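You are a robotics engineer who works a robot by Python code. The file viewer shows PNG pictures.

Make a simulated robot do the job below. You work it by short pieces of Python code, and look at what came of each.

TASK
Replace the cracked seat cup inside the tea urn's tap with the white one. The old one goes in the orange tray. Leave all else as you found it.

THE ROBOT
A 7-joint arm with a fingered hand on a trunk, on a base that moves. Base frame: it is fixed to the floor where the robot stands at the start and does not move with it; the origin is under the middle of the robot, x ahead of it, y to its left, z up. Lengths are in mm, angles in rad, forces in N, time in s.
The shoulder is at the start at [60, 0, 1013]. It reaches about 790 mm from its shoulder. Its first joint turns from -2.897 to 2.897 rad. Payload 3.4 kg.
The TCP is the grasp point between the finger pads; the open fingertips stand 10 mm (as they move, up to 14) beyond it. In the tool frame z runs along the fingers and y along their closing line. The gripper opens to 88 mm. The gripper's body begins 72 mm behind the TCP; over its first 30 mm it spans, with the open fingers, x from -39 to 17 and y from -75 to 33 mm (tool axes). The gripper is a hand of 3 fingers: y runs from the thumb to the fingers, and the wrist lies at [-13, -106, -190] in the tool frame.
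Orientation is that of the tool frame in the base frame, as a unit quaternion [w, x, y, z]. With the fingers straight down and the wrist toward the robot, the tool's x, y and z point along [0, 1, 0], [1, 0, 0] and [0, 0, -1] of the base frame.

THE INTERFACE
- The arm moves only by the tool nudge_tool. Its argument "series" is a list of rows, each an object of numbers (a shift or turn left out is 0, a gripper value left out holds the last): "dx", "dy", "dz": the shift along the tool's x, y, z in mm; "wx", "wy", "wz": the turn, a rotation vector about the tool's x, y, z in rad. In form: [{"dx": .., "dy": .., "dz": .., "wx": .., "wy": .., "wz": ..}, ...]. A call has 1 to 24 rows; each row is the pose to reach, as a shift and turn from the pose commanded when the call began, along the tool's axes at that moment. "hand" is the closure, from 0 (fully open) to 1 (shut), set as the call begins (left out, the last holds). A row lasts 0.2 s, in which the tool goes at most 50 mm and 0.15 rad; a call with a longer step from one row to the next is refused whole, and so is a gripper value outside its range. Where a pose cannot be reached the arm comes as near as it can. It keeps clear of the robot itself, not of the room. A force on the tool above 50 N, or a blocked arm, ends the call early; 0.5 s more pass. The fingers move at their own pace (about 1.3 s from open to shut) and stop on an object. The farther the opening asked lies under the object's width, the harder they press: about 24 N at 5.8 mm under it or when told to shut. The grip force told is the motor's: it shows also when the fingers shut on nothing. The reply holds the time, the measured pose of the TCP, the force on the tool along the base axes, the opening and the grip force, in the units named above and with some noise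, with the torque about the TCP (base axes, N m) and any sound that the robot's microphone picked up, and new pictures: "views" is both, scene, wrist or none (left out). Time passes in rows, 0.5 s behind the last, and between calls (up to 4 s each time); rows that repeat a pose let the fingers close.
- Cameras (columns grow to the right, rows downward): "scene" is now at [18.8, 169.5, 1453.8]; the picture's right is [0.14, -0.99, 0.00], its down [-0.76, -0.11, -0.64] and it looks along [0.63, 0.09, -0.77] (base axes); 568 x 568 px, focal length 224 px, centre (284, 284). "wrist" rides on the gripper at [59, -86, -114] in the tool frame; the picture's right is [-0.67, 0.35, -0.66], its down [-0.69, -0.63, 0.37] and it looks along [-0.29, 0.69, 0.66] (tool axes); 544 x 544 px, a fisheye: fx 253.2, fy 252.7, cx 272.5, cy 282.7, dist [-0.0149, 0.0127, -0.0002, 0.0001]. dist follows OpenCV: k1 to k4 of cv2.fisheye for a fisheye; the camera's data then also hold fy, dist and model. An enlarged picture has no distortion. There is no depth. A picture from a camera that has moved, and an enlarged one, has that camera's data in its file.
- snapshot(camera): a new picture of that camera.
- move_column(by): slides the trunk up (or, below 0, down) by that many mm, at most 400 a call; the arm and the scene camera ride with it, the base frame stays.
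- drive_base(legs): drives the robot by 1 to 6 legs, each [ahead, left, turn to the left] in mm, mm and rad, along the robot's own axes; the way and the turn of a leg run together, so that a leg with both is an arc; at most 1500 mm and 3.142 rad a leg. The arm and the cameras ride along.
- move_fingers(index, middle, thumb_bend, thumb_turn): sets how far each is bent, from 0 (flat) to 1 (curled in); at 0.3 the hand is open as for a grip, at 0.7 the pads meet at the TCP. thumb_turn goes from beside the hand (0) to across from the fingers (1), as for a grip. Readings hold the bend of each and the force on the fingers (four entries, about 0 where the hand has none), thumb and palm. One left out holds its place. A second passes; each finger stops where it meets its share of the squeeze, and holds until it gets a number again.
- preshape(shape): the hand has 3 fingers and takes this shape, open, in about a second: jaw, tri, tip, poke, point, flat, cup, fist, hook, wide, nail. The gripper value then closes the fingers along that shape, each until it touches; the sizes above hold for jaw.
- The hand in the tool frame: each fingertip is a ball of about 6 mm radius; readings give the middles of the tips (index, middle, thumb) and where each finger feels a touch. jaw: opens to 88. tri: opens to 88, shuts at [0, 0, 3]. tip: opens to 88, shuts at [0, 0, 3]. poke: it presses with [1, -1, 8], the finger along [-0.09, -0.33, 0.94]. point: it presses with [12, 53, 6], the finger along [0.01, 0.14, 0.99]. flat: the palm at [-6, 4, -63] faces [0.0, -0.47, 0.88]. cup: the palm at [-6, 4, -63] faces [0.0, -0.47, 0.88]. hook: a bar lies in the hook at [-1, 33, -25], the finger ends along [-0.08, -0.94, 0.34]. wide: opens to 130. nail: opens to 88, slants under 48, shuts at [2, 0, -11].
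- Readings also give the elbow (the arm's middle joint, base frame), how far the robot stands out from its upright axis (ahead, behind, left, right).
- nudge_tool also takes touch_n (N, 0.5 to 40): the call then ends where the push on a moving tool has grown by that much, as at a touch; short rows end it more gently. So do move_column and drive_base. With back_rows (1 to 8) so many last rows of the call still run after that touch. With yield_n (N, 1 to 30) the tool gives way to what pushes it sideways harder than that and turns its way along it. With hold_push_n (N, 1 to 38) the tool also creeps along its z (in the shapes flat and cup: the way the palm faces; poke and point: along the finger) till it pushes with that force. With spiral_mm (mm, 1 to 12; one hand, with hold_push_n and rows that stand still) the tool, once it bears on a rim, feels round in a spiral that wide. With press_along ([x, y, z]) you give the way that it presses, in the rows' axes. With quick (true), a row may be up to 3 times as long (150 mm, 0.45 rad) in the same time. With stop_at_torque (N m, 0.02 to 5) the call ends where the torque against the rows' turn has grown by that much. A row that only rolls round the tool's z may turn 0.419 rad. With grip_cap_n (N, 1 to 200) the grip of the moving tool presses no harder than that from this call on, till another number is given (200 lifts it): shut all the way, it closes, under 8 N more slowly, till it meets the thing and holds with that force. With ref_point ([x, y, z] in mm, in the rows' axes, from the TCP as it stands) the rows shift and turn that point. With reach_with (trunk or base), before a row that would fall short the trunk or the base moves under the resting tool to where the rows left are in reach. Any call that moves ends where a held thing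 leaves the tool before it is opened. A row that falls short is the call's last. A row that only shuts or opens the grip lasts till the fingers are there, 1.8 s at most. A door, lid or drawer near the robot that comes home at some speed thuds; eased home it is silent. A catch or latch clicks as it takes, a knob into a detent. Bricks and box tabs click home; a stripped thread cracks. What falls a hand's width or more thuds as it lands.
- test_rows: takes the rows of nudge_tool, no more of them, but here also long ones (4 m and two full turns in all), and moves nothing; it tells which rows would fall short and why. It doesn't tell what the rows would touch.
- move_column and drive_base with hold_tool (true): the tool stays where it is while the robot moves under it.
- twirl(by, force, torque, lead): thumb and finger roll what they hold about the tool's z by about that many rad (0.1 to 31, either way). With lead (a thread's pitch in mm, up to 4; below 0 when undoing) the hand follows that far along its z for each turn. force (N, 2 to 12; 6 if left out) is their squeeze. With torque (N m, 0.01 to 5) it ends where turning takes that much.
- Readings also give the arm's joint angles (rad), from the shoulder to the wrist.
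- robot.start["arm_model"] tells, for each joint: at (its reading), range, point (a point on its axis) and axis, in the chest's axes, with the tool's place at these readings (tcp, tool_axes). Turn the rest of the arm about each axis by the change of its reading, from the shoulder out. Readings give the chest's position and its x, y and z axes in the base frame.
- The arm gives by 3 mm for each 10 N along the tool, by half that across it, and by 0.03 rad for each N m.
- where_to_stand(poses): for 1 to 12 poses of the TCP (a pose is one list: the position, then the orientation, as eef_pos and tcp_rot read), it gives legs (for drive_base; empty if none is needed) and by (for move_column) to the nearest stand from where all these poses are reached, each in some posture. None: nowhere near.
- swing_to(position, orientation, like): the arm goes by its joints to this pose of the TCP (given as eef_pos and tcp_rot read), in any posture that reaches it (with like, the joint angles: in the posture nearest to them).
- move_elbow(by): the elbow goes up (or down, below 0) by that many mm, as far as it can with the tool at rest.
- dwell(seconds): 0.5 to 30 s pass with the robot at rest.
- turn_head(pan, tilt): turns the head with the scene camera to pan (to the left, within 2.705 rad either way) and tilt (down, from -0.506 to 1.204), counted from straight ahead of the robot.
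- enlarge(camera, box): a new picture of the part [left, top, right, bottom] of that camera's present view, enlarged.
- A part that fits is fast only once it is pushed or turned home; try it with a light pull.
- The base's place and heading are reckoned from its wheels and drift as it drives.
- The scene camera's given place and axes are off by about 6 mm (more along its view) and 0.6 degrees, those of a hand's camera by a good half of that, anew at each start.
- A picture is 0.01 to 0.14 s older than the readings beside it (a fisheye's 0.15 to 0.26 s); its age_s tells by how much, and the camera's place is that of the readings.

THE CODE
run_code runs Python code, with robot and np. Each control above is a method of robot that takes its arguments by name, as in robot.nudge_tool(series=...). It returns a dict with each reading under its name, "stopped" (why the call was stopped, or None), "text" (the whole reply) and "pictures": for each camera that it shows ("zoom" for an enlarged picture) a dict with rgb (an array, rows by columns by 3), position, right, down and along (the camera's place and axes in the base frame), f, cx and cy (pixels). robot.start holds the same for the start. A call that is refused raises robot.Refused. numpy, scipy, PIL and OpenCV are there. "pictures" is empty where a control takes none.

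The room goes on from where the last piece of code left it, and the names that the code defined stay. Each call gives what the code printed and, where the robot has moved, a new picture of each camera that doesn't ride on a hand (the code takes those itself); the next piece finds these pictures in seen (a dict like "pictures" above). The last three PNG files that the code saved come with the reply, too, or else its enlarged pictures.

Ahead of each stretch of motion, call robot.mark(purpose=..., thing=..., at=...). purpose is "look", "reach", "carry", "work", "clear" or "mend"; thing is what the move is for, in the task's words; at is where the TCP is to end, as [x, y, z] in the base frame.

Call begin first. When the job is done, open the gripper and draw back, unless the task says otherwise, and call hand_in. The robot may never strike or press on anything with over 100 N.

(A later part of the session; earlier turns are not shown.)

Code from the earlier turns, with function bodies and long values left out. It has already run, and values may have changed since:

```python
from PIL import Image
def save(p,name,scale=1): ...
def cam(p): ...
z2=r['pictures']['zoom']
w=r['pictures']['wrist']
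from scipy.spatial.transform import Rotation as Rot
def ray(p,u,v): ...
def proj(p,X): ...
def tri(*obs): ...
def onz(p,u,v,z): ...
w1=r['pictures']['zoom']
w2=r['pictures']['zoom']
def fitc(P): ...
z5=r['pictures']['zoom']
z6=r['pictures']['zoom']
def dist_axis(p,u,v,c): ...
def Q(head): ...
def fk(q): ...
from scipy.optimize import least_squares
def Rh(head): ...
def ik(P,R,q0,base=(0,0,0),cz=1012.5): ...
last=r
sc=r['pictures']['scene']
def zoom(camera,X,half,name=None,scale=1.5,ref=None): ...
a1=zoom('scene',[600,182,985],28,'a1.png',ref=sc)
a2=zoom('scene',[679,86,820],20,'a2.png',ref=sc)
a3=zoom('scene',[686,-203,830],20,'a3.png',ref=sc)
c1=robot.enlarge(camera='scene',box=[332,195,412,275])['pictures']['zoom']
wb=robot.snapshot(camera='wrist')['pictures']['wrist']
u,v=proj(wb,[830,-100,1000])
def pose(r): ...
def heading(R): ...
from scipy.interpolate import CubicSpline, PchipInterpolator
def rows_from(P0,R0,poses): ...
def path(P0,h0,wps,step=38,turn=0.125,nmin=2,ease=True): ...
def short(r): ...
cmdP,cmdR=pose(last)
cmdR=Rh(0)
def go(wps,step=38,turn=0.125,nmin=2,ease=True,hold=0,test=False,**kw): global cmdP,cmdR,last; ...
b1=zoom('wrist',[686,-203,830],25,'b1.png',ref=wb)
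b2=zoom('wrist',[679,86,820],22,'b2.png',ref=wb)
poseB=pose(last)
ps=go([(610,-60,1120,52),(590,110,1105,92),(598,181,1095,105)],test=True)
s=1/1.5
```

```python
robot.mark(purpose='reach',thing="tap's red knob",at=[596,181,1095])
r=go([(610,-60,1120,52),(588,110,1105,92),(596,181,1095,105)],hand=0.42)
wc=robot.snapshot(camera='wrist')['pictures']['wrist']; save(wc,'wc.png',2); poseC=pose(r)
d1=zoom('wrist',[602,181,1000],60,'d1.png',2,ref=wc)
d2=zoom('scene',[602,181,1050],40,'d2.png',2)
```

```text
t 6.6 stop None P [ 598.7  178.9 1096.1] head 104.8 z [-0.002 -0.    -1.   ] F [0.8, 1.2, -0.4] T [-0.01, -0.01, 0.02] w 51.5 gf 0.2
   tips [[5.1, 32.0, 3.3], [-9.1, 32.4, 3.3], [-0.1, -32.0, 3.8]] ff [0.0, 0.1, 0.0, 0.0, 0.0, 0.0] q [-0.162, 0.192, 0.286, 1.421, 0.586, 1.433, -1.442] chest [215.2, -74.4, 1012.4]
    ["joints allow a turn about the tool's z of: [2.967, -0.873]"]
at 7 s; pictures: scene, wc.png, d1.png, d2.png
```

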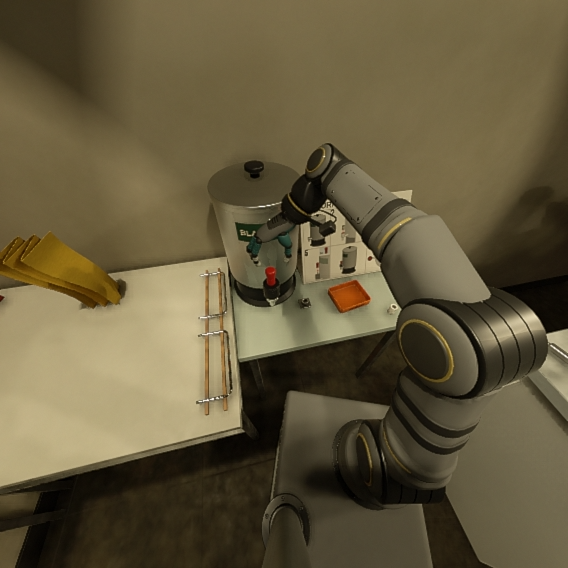

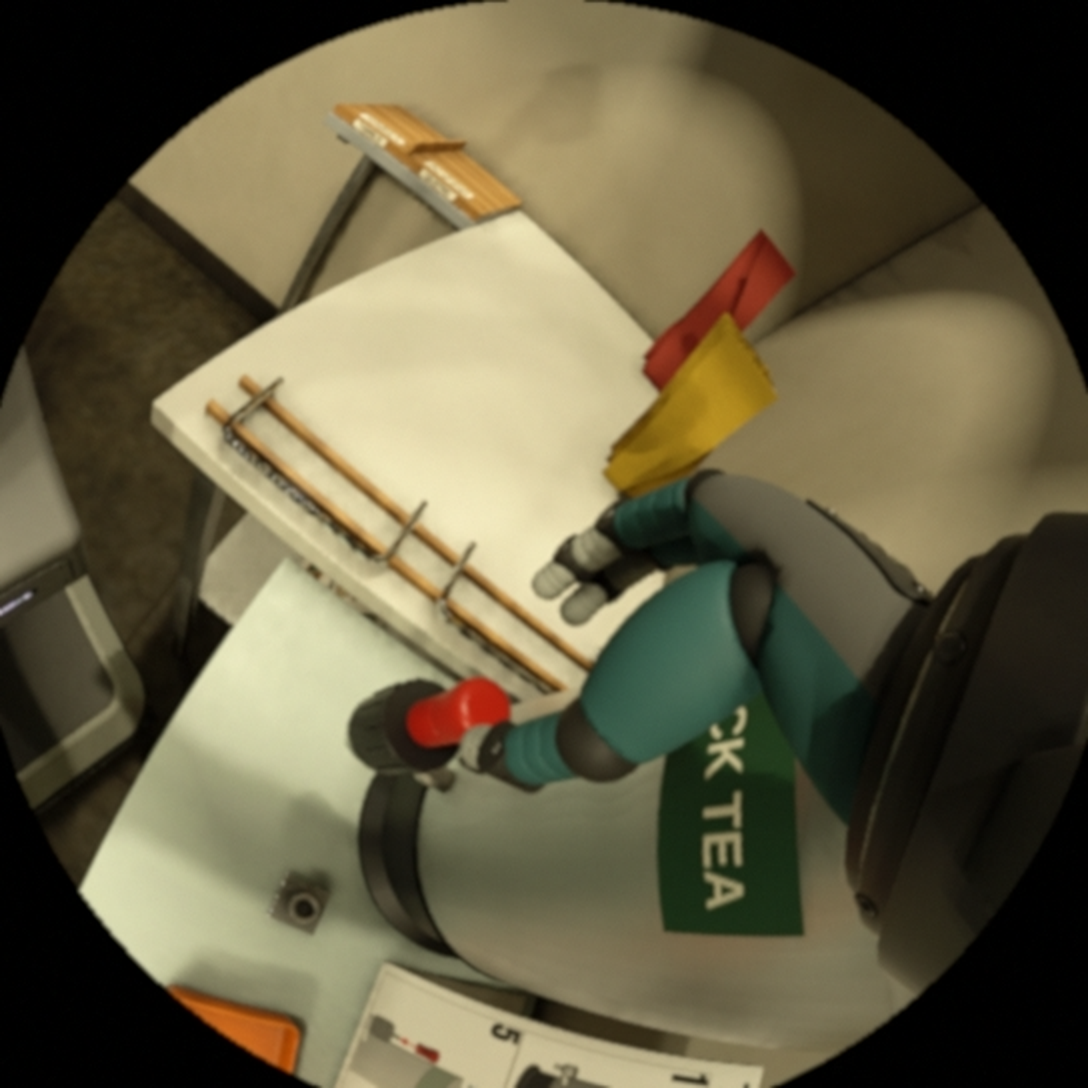

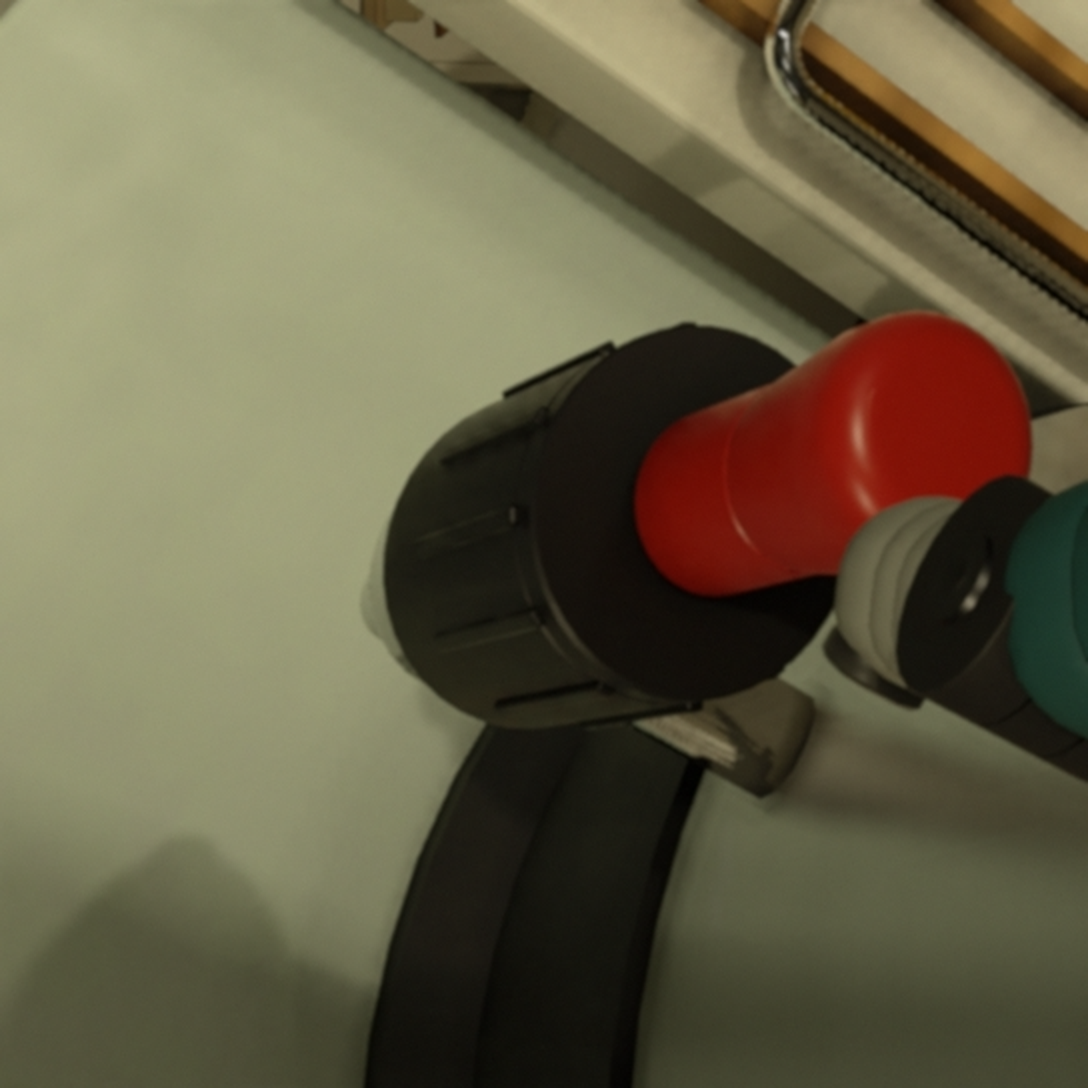

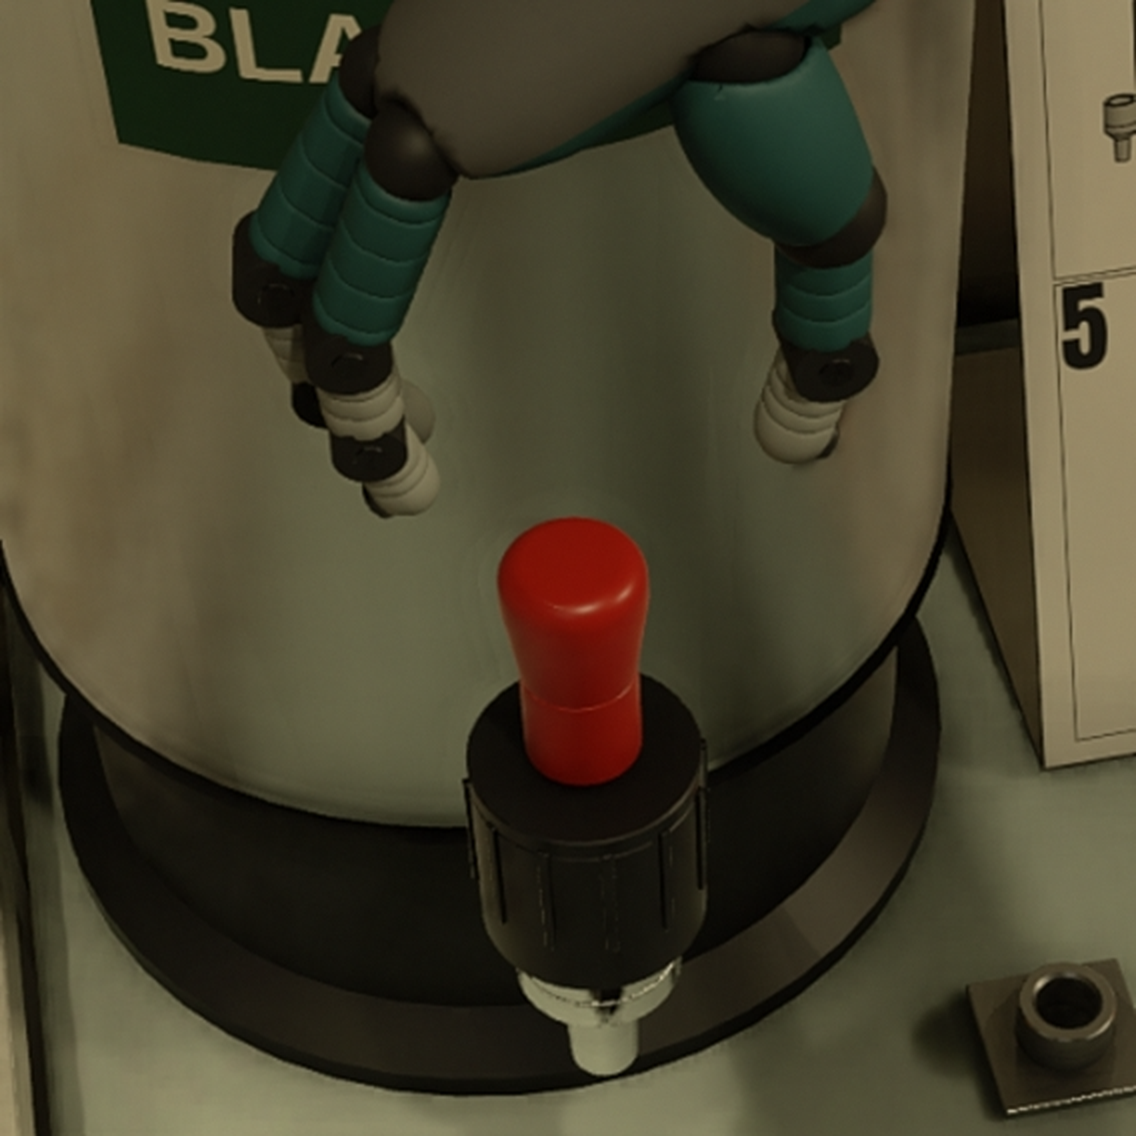

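```python
from PIL import ImageDraw
def tipsW(r):
    P,R=pose(r); return [P+R@np.array(t) for t in r['fingertips']]
def overlay(p,name,circles=(),points=(),balls=(),scale=2,pf=None):
    pf=pf or proj
    im=Image.fromarray(p['rgb']).resize((int(p['rgb'].shape[1]*scale),int(p['rgb'].shape[0]*scale)),Image.LANCZOS); d=ImageDraw.Draw(im)
    for c,rad in circles:
        for a in np.linspace(0,2*np.pi,72,endpoint=False):
            u,v=(pf(p,np.array(c)+rad*np.array([np.cos(a),np.sin(a),0]))+0)*scale; d.ellipse([u-1,v-1,u+1,v+1],fill=(0,255,255))
    for c in points:
        u,v=pf(p,c)*scale; d.line([u-6,v,u+6,v],fill=(255,255,0)); d.line([u,v-6,u,v+6],fill=(255,255,0))
    for c,rad in balls:
        n=np.array(c)-np.array(p['position']); n/=np.linalg.norm(n); e1=np.cross(n,[0,0,1.]); e1/=np.linalg.norm(e1); e2=np.cross(n,e1)
        for a in np.linspace(0,2*np.pi,40,endpoint=False):
            u,v=pf(p,np.array(c)+rad*(np.cos(a)*e1+np.sin(a)*e2))*scale; d.ellipse([u-1,v-1,u+1,v+1],fill=(255,0,255))
    im.save(name)
rr=last
T=tipsW(rr); print(np.round(T,1))
e1=zoom('scene',np.mean(T,0),25); overlay(e1,'e1.png',balls=[(t,6) for t in T])
e2=zoom('wrist',np.mean(T,0),65,ref=wc); overlay(e2,'e2.png',balls=[(t,6) for t in T])
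e3=zoom('wrist',[682,85,820],22,'e3.png',ref=wc)
print(cam(e1),cam(e2))
```

```text
[[ 585.6  208.5 1092.8]
 [ 599.2  212.5 1092.8]
 [ 607.   148.  1092.3]]
{'position': [234.5, 94.3, 1453.7], 'right': [0.141, -0.99, 0.001], 'down': [-0.764, -0.109, -0.635], 'along': [0.629, 0.089, -0.772], 'f': 2545.2, 'cx': 499.8, 'cy': 572.5, 'age_s': 0.022} {'position': [561.5, 81.3, 1208.5], 'right': [0.56, 0.507, 0.655], 'down': [0.823, -0.434, -0.367], 'along': [0.098, 0.744, -0.66], 'f': 971.7, 'cx': 277.8, 'cy': 105.8, 'age_s': 0.182}
at 7 s; pictures: e1.png, e2.png, e3.png
```

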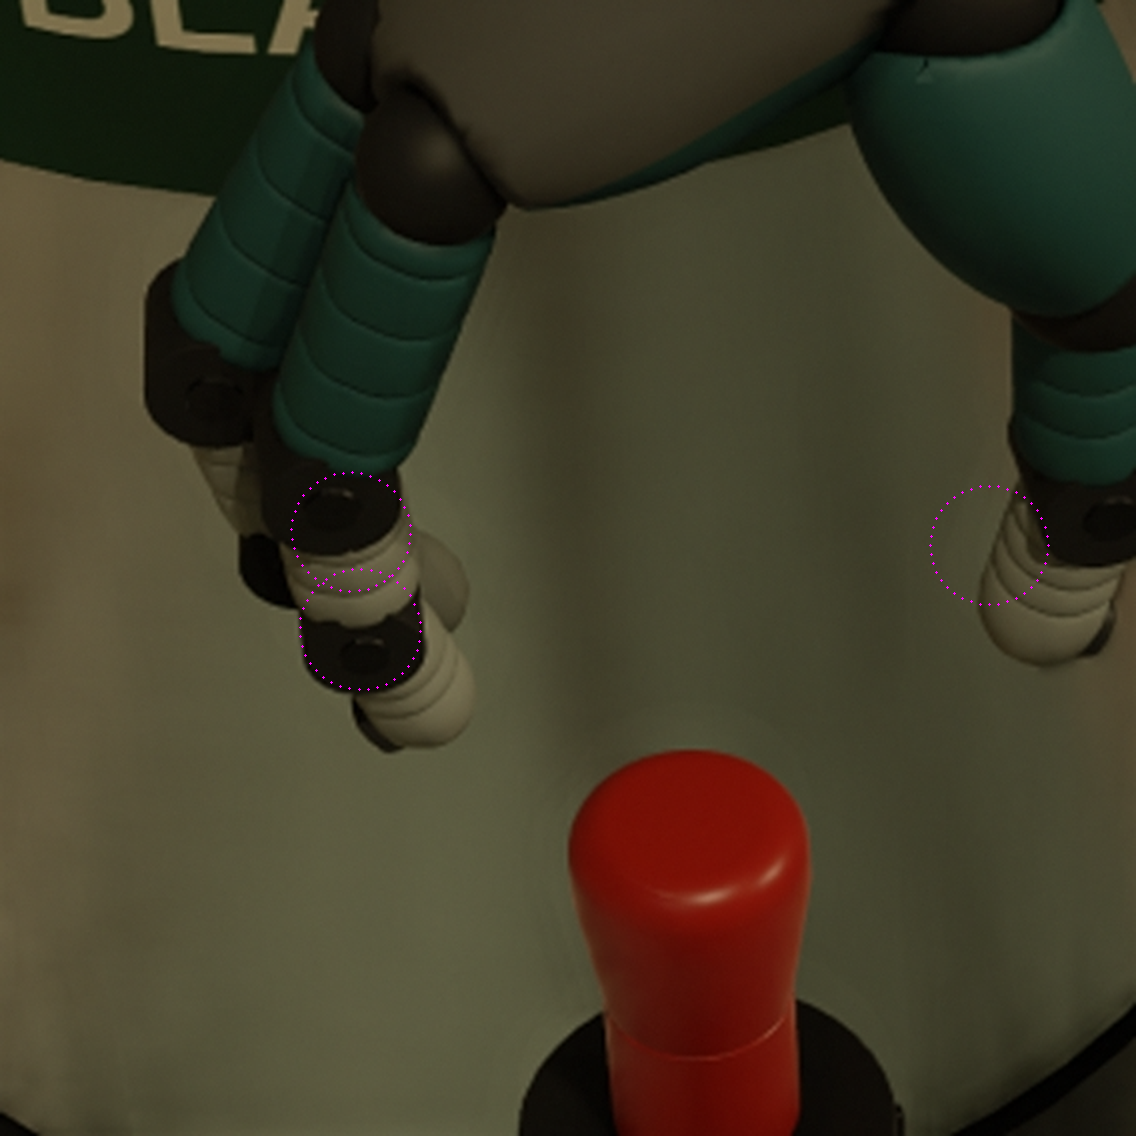

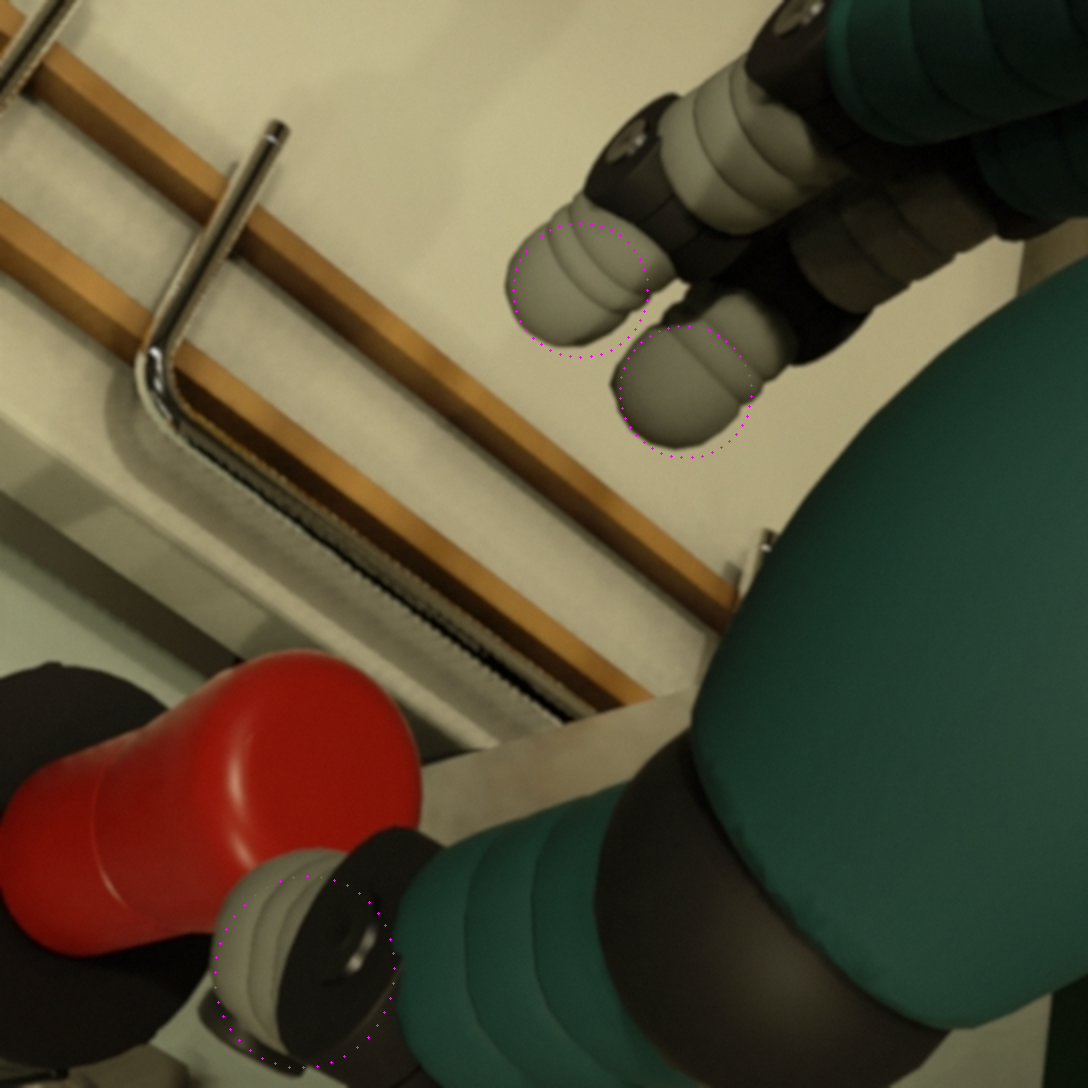

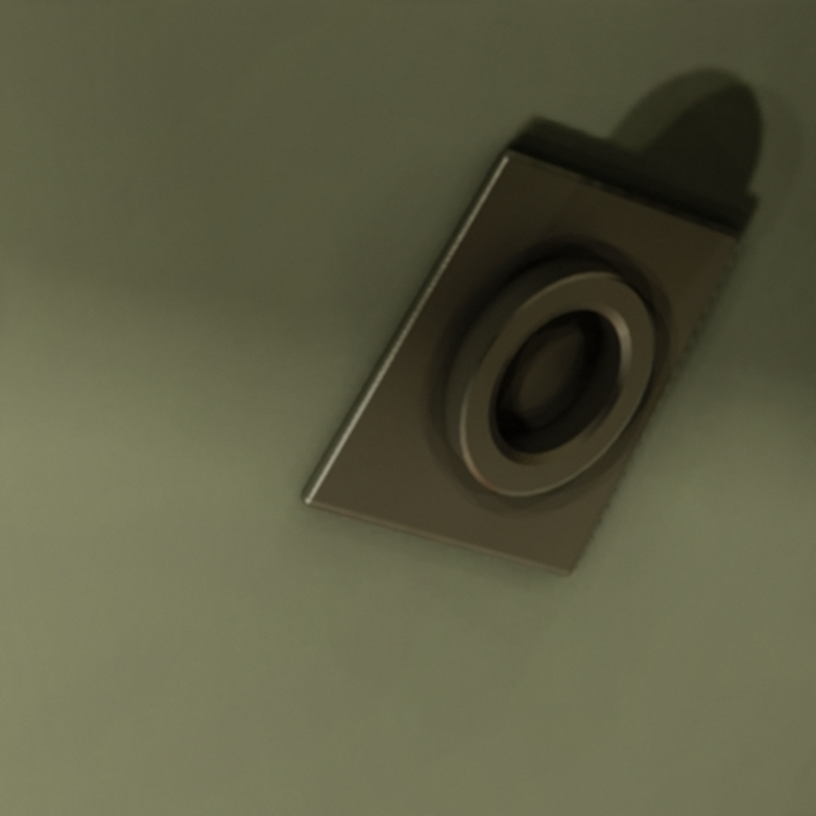

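```python
CAL={'scene':np.zeros(6),'wrist':np.zeros(6)}
def kind(p): return 'scene' if p['position'][2]>1400 and abs(p['along'][2]+0.772)<0.03 and p['rgb'].shape[0]==568 else 'wrist'
def corr(p,cal=None,off=None):
    c=(cal or CAL)['scene' if p['rgb'].shape[0]==568 else 'wrist']
    A=np.c_[p['right'],p['down'],p['along']]; U,_,Vt=np.linalg.svd(A); A=U@Vt
    pos=np.array(p['position'])+A@c[:3]; A2=A@Rot.from_rotvec(c[3:]).as_matrix()
    if off is not None:
        Rz=Rot.from_euler('z',off[2]).as_matrix(); pos=Rz@pos+[off[0],off[1],0]; A2=Rz@A2
    q=dict(p); q.update(position=pos,right=A2[:,0],down=A2[:,1],along=A2[:,2]); return q
def cproj(p,X): return proj(corr(p),X)
def conz(p,u,v,z): return onz(corr(p),u,v,z)
def ctri(*obs): return tri(*[(corr(p),u,v) for p,u,v in obs])
OBS=[] # (picture,u,v,name or known point, first-stand flag, sigma mm)
def ob(p,s,name,u,v,first=False,sig=0.4): OBS.append((p,u/s,v/s,name,first,sig))
ob(e1,2,T[0],424,696,sig=.3); ob(e1,2,T[1],419,588,sig=.6); ob(e1,2,T[2],1043,604,sig=.3)
ob(e2,2,T[0],567,285,sig=.2); ob(e2,2,T[1],674,386,sig=.2); ob(e2,2,T[2],308,946,sig=.5)
ob(a2,1.5,'hold',441.5,387.5); ob(e3,1.5,'hold',558.5,384); ob(b2,1.5,'hold',176,719,sig=1); ob(z2,1,'hold',376.5,390,True); ob(w1,1.5,'hold',624,744,True,1)
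for n,A_,E_,B_ in [('FL',(350,552),(508,152),(96,731)),('FR',(582,509),(304,500),(208,772)),('BL',(291,362),(740,237),(167,696)),('BR',(516,323),(571,574),(265,738))]:
    ob(a2,1.5,n,*A_); ob(e3,1.5,n,*E_); ob(b2,1.5,n,*B_,sig=1)
ob(a3,1.5,'cup',468.5,371.5); ob(b1,1.5,'cup',550.5,312); ob(z6,1.5,'cup',448,376,True); ob(w2,1.5,'cup',511,505,True,.6)
ob(a1,1.5,'bon',433.5,368); ob(d1,2,'bon',689,510); ob(z5,1.5,'bon',417,358,True); ob(w1,1.5,'bon',357,378,True,1.5)
ob(a1,1.5,'knob',420.5,158,sig=.7); ob(d1,2,'knob',942,420,sig=.7); ob(z5,1.5,'knob',437,123,True,.7)
PTS={'hold':[680,86,824],'FL':[658,98,810],'FR':[670,62,810],'BL':[695,110,810],'BR':[707,74,810],'cup':[686,-203,842],'bon':[600,182,998],'knob':[600,182,1048]}
def BA():
    global CAL,PTS,OFF
    names=list(PTS); x0=np.r_[CAL['scene'],CAL['wrist'],0,0,0,np.concatenate([PTS[n] for n in names])]
    def f(x,show=False):
        cal={'scene':x[:6],'wrist':x[6:12]}; off=x[12:15]; pts=dict(zip(names,x[15:].reshape(-1,3))); res=[]
        for p,u,v,n,first,sig in OBS:
            o,d=ray(corr(p,cal,off if first else None),u,v); X=pts[n] if isinstance(n,str) else n
            e=np.cross(d,X-o); res+=list(e/sig)
            if show: print(n if isinstance(n,str) else 'tip',p['rgb'].shape[0],first,round(float(np.linalg.norm(e)),2),end=' | ')
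        res+=list(x[:3]/[4,4,7])+list(x[3:6]/0.008)+list(x[6:9]/[2,2,3.5])+list(x[9:12]/0.005)+list(off/[4,4,.006])
        if 'knob' in pts: res+=list((pts['knob']-pts['bon'])[:2]/0.4)
        return np.array(res)
    s=least_squares(f,x0,loss='soft_l1',x_scale='jac'); x=s.x; f(x,True)
    CAL={'scene':x[:6],'wrist':x[6:12]}; OFF=x[12:15]; PTS=dict(zip(names,x[15:].reshape(-1,3)))
    print(); print({k:np.round(v,4).tolist() for k,v in CAL.items()},np.round(OFF,3)); print({k:np.round(v,1).tolist() for k,v in PTS.items()})
BA()
B=PTS['bon']
C=[(B,22),(B,11),([B[0],B[1],B[2]-50],22),([B[0],B[1],B[2]+20],11),([B[0],B[1],B[2]+45],13)]
overlay(d1,'o1.png',circles=C,pf=cproj); overlay(a1,'o2.png',circles=C,pf=cproj)
```

```text
tip 568 False 0.59 | tip 568 False 0.81 | tip 568 False 0.35 | tip 544 False 0.04 | tip 544 False 0.04 | tip 544 False 1.69 | hold 568 False 0.18 | hold 544 False 0.19 | hold 544 False 0.46 | hold 568 True 0.2 | hold 544 True 1.11 | FL 568 False 0.09 | FL 544 False 0.16 | FL 544 False 0.51 | FR 568 False 0.02 | FR 544 False 0.19 | FR 544 False 1.34 | BL 568 False 0.05 | BL 544 False 0.04 | BL 544 False 0.56 | BR 568 False 0.14 | BR 544 False 0.21 | BR 544 False 0.78 | cup 568 False 0.11 | cup 544 False 0.3 | cup 568 True 0.09 | cup 544 True 0.59 | bon 568 False 0.33 | bon 544 False 0.76 | bon 568 True 0.18 | bon 544 True 2.09 | knob 568 False 0.42 | knob 544 False 0.53 | knob 568 True 0.47 | 
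{'scene': [-2.4205, -6.4823, -3.6801, -0.0013, -0.0064, -0.0007], 'wrist': [0.9243, 0.5763, 0.6412, 0.0002, 0.0019, 0.0094]} [ 1.644 -0.777 -0.   ]
{'hold': [696.4, 91.6, 814.6], 'FL': [671.2, 103.6, 800.3], 'FR': [684.7, 66.5, 801.0], 'BL': [708.1, 117.2, 800.1], 'BR': [722.0, 80.3, 799.8], 'cup': [702.3, -204.9, 831.7], 'bon': [613.9, 189.1, 992.4], 'knob': [613.8, 189.1, 1046.6]}
at 7 s; pictures: o1.png, o2.png
```

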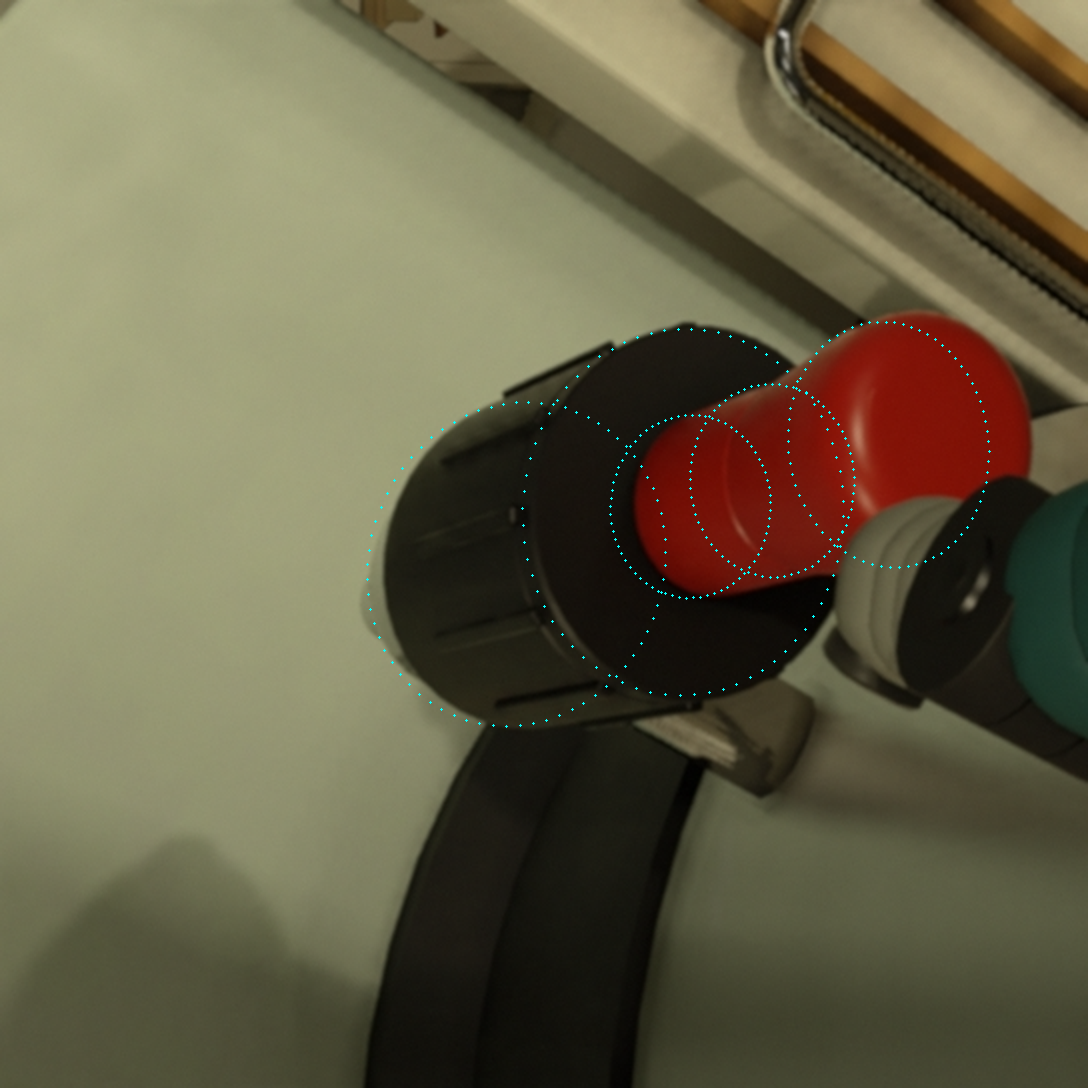

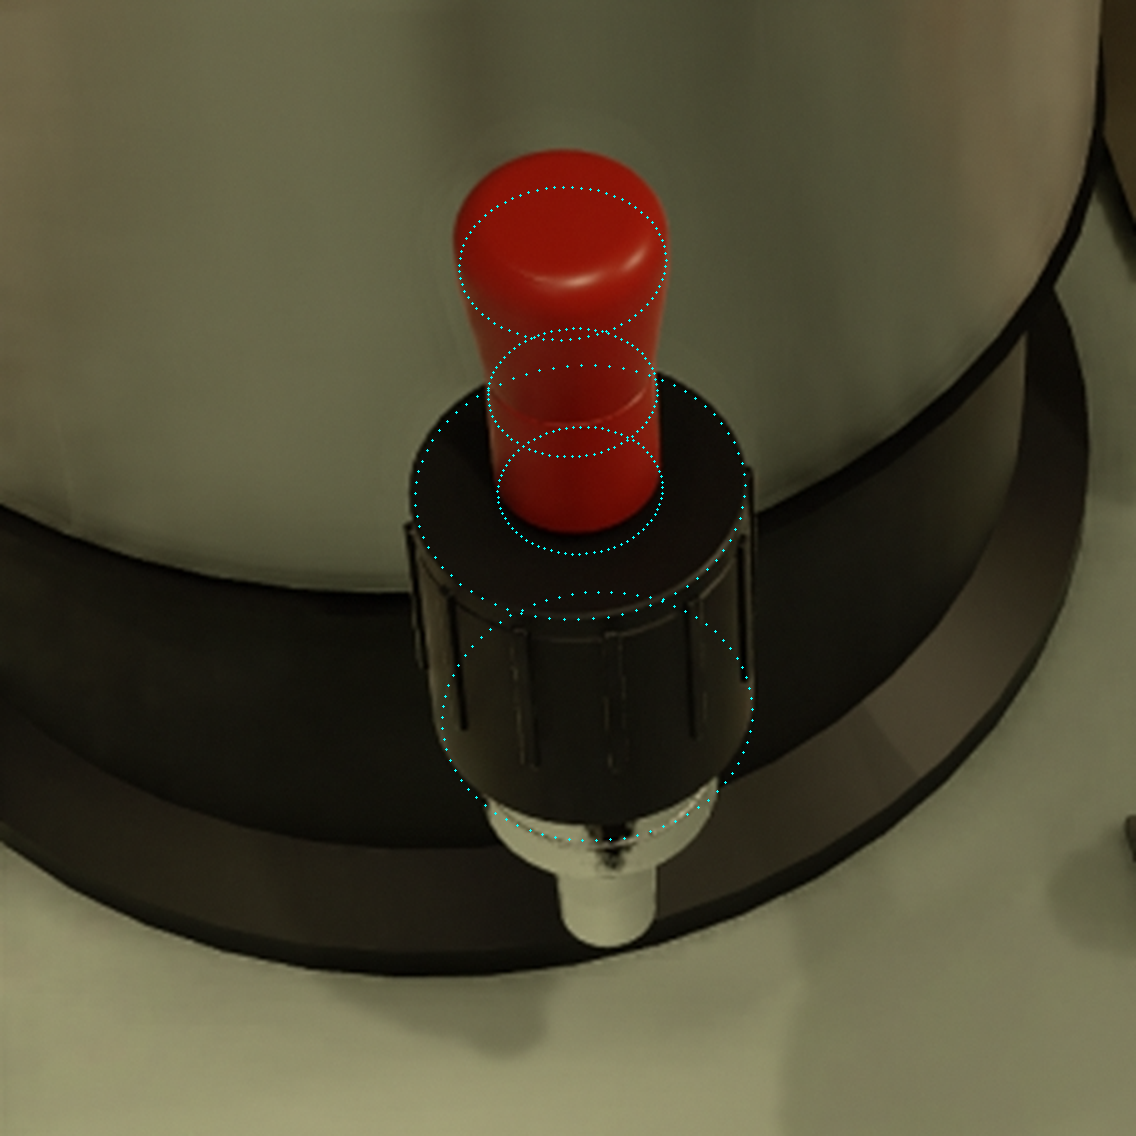

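```python
def sync(r=None):
    global cmdP,cmdR
    cmdP,cmdR=pose(r or last)
def tcp_for(axis,h,off=(-2,1)):
    R=Rh(np.radians(h)); return np.array(axis[:2],float)-(R@np.array([off[0],off[1],0]))[:2]
sync()
TAP=np.array([613.9,189.1])
x,y=tcp_for(TAP,105)
robot.mark(purpose='reach',thing="tap's red knob",at=[x,y,1015])
r=go([(x-2,y-1,1066,105),(x,y,1040,105),(x,y,1015,105)],step=22)
wd=robot.snapshot(camera='wrist')['pictures']['wrist']
T=tipsW(r)
f1=zoom('wrist',[*TAP,1005],75,ref=wd); f2=zoom('scene',[*TAP,1000],30)
C=[([*TAP,992.4],22.7),([*TAP,997],11),([*TAP,947.5],22.7),([*TAP,1019],11),([*TAP,1042],13.5)]
overlay(f1,'o1.png',circles=C,balls=[(t,5.6) for t in T],pf=cproj); overlay(f2,'o2.png',circles=C,balls=[(t,5.6) for t in T],pf=cproj)
```

```text
t 8.6 stop None P [ 610.   188.9 1014.6] head 105.3 z [-0.001 -0.004 -1.   ] F [-0.2, 0.6, -0.4] T [0.02, -0.01, 0.02] w 51.5 gf 0.0
   tips [[5.1, 32.0, 3.3], [-9.1, 32.4, 3.3], [-0.1, -32.0, 3.8]] ff [0.1, 0.0, 0.0, 0.1, 0.1, 0.0] q [-0.168, 0.276, 0.298, 1.58, 0.592, 1.23, -1.571] chest [215.2, -74.4, 1012.4]
    ["joints allow a turn about the tool's z of: [3.491, -1.222]"]
at 9 s; pictures: scene, o1.png, o2.png
```

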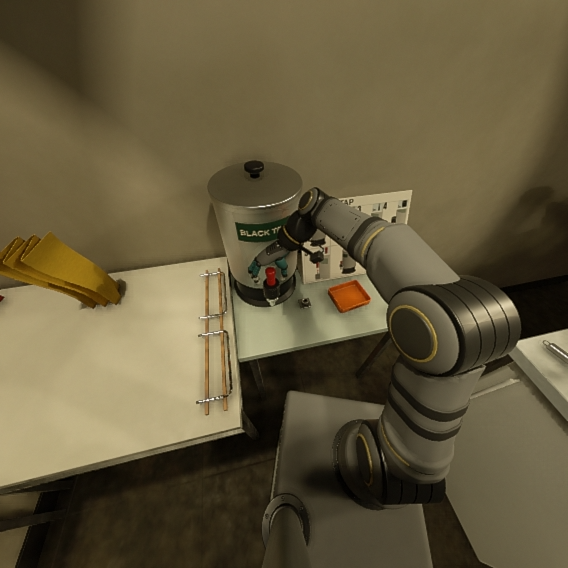

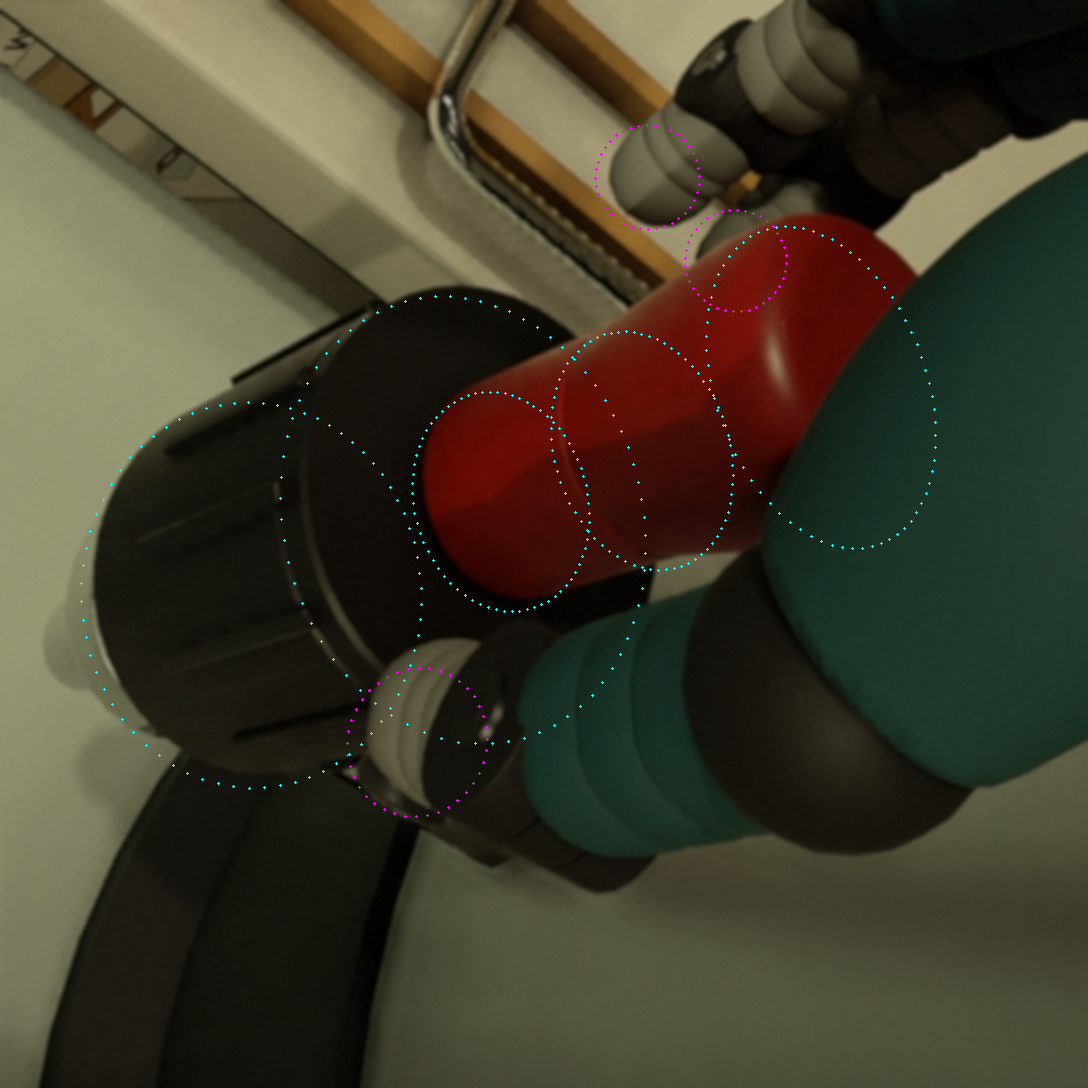

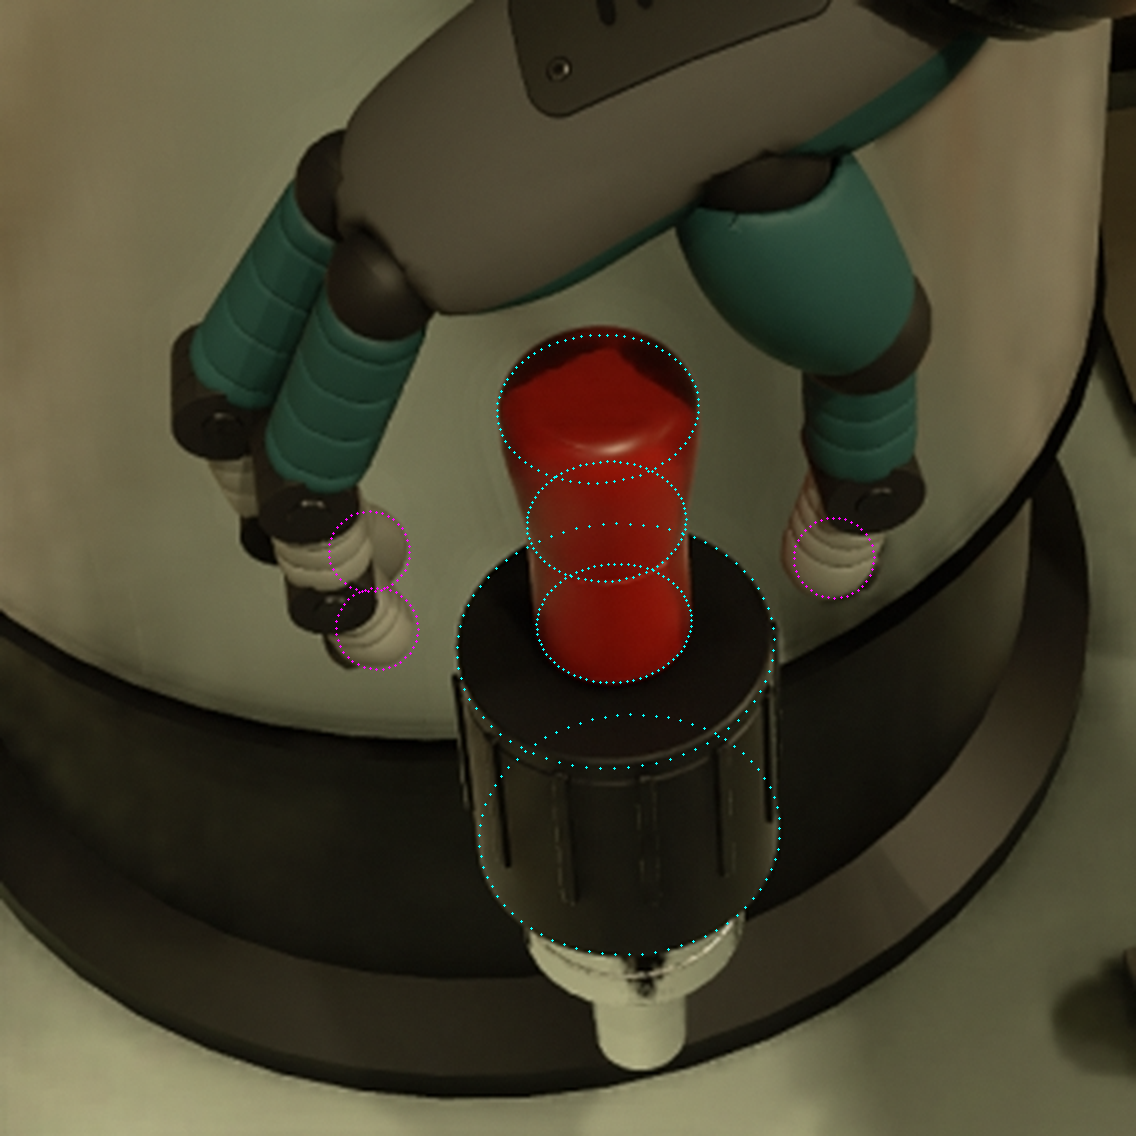

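```python
for i in range(6):
    s_=robot.snapshot(camera='wrist'); p=s_['pictures']['wrist']; print(p['position'],np.round(p['along'],4),[k for k in s_.keys()] if i==0 else '')
print(f1['position'],f1['along'],wd['position'])
P,R=pose(last); print(P+R@np.array([59,-86,-114]))
P,R=poseC; print(P+R@np.array([59,-86,-114]), wc['position'], d1['position'])
for i in range(4):
    r=robot.dwell(seconds=0.5); print(r['eef_pos'],r['tcp_rot'],r['joint angles'],r['chest position'],r['contact_force'])
p=robot.snapshot(camera='wrist')['pictures']['wrist']; print(p['position'])
```

```text
[ 574.7   92.4 1127.5] [ 0.0895  0.7445 -0.6616] ['stopped', 'text', 'taken', 'pictures']
[ 574.7   92.4 1127.5] [ 0.0895  0.7445 -0.6616] 
[ 574.7   92.4 1127.5] [ 0.0895  0.7445 -0.6616] 
[ 574.7   92.4 1127.5] [ 0.0895  0.7445 -0.6616] 
[ 574.7   92.4 1127.5] [ 0.0895  0.7445 -0.6616] 
[ 574.7   92.4 1127.5] [ 0.0895  0.7445 -0.6616] 
[ 574.7   92.4 1127.5] [ 0.0895  0.7445 -0.6616] [ 574.7   92.4 1127.5]
[ 575.92878898   90.87019129 1129.0653187 ]
[ 563.88335455   80.70005316 1210.19457323] [ 561.5   81.3 1208.5] [ 561.5   81.3 1208.5]
[609.9, 188.9, 1014.6] [-0.001, -0.133, 0.991, -0.002] [-0.168, 0.276, 0.298, 1.58, 0.592, 1.23, -1.571] [215.2, -74.4, 1012.4] [0.2, -0.8, -0.8]
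[609.9, 188.9, 1014.6] [-0.001, -0.133, 0.991, -0.002] [-0.168, 0.276, 0.298, 1.58, 0.592, 1.23, -1.571] [215.2, -74.4, 1012.4] [0.3, 0.5, 0.3]
[610.0, 188.9, 1014.6] [-0.001, -0.133, 0.991, -0.002] [-0.168, 0.276, 0.298, 1.58, 0.592, 1.23, -1.571] [215.2, -74.4, 1012.4] [0.7, 0.0, -0.1]
[609.9, 188.9, 1014.6] [-0.001, -0.133, 0.991, -0.002] [-0.168, 0.276, 0.298, 1.58, 0.592, 1.23, -1.571] [215.2, -74.4, 1012.4] [0.7, 0.3, 0.0]
[ 574.7   92.4 1127.5]
at 11 s; pictures: scene
```

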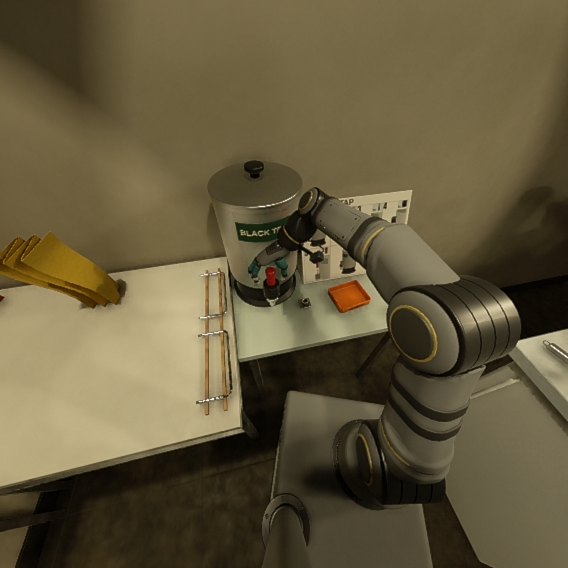

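```python
def camR(p):
    A=np.c_[p['right'],p['down'],p['along']]; U,_,Vt=np.linalg.svd(A); return U@Vt
LOG=[(pose(robot.start),w,robot.start['joint angles'],np.array([0,0,1012.5])),
     (poseB,wb,[0.459,0.098,-0.227,1.443,0.459,1.114,-0.78],np.array([216,-76,1012.5])),
     (poseC,wc,[-0.162,0.192,0.286,1.421,0.586,1.433,-1.442],np.array([216,-76,1012.5])),
     (pose(last),wd,last['joint angles'],np.array([216,-76,1012.5]))]
for (P,R),p,q,ch in LOG:
    pf,Rf,_=fk(np.array(q)); pf=pf+ch
    print('eef',P,'fk',np.round(pf,1),'cam in eef frame',np.round(R.T@(p['position']-P),1),'cam in fk frame',np.round(Rf.T@(p['position']-pf),1),
      'rot eef',np.round(Rot.from_matrix(R.T@camR(p)).as_rotvec(),4),'rot fk',np.round(Rot.from_matrix(Rf.T@camR(p)).as_rotvec(),4))
for p in (sc,a1,d2,e1,f2): print(p['position'],p['along'],p['right'])
print(tcp_for(TAP,105))
```

```text
eef [ 455.2 -215.6 1122.9] fk [ 455.7 -215.4 1122.2] cam in eef frame [  60.   -87.3 -112.7] cam in fk frame [  60.   -87.9 -113.2] rot eef [-0.7245  0.8181  2.2818] rot fk [-0.7266  0.8195  2.2813]
eef [ 671.1 -291.6 1123.6] fk [ 671.9 -291.6 1123. ] cam in eef frame [  61.   -85.9 -111.6] cam in fk frame [  61.   -86.7 -112.2] rot eef [-0.7265  0.8168  2.2818] rot fk [-0.7265  0.8169  2.2824]
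eef [ 598.7  178.9 1096.1] fk [ 598.2  178.  1095.7] cam in eef frame [  61.1  -84.8 -112.3] cam in fk frame [  60.4  -84.1 -112.7] rot eef [-0.7275  0.8176  2.2833] rot fk [-0.7277  0.8179  2.2841]
eef [ 610.   188.9 1014.6] fk [ 610.2  188.8 1013.8] cam in eef frame [  59.8  -84.2 -112.4] cam in fk frame [  60.   -83.6 -113.5] rot eef [-0.7264  0.8218  2.2807] rot fk [-0.7252  0.8165  2.2821]
[ 234.8   93.4 1453.8] [ 0.629   0.0892 -0.7723] [ 1.407e-01 -9.901e-01  2.000e-04]
[ 234.8   93.4 1453.8] [ 0.629   0.0892 -0.7723] [ 1.407e-01 -9.901e-01  2.000e-04]
[ 234.5   94.3 1453.7] [ 0.629   0.0887 -0.7723] [ 1.407e-01 -9.901e-01  8.000e-04]
[ 234.5   94.3 1453.7] [ 0.629   0.0887 -0.7723] [ 1.407e-01 -9.901e-01  8.000e-04]
[ 234.6   94.3 1453.7] [ 0.629   0.0887 -0.7723] [ 1.407e-01 -9.901e-01  9.000e-04]
[612.22696739 187.61643608]
at 11 s; pictures: none, as the robot has not moved
```

```python
sync()
x,y=tcp_for(TAP,105)
robot.mark(purpose='reach',thing="tap's red knob",at=[x,y,1015])
r=go([(x,y,1014.6,105)],nmin=1,ease=False,hold=6,hand=1.0,grip_cap_n=20)
def look(X,hw=75,hs=30,C=(),tips=True,names=('o1.png','o2.png')):
    global wl,zw,zs
    wl=robot.snapshot(camera='wrist')['pictures']['wrist']
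    zw=zoom('wrist',X,hw,ref=wl); zs=zoom('scene',X,hs)
    zw['tool']=pose(last); wl['tool']=pose(last)
    Tt=[(t,5.6) for t in tipsW(last)] if tips else []
    overlay(zw,names[0],circles=C,balls=Tt,pf=cproj); overlay(zs,names[1],circles=C,balls=Tt,pf=cproj)
    return zw,zs
# fix the wrist camera in the tool frame, as calibrated at pose C
_q=corr(wc); MOUNT=(poseC[1].T@(_q['position']-poseC[0]), poseC[1].T@np.c_[_q['right'],_q['down'],_q['along']])
print(np.round(MOUNT[0],1))
_corr0=corr
def corr(p,cal=None,off=None):
    if 'tool' in p:
        P,R=p['tool']; A=R@MOUNT[1]; q=dict(p); q.update(position=P+R@MOUNT[0],right=A[:,0],down=A[:,1],along=A[:,2]); return q
    return _corr0(p,cal,off)
g1,g2=look([*TAP,1005],C=C); poseE=pose(last); rE=last
```

```text
t 12.7 stop None P [ 611.   187.5 1013.2] head 104.9 z [ 0.003  0.004 -1.   ] F [-0.7, 0.8, -0.6] T [0.01, 0.03, 0.04] w 13.7 gf 15.9
   tips [[5.5, 11.5, 3.6], [-9.9, 11.1, 2.8], [0.2, -14.4, 2.0]] ff [10.8, 4.4, 0.0, 0.1, 13.7, 0.1] q [-0.162, 0.274, 0.295, 1.585, 0.597, 1.223, -1.58] chest [215.2, -74.3, 1012.3]
    ['mean force: [-0.33, 0.18, 0.33]', 'touch: [[3.9, 9.3, 4.2], [-7.2, 7.8, 3.3], [-0.3, -11.1, 2.1]]', "joints allow a turn about the tool's z of: [3.491, -1.222]"]
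[  59.9  -84.4 -112.3]
at 13 s; pictures: scene, o1.png, o2.png
```

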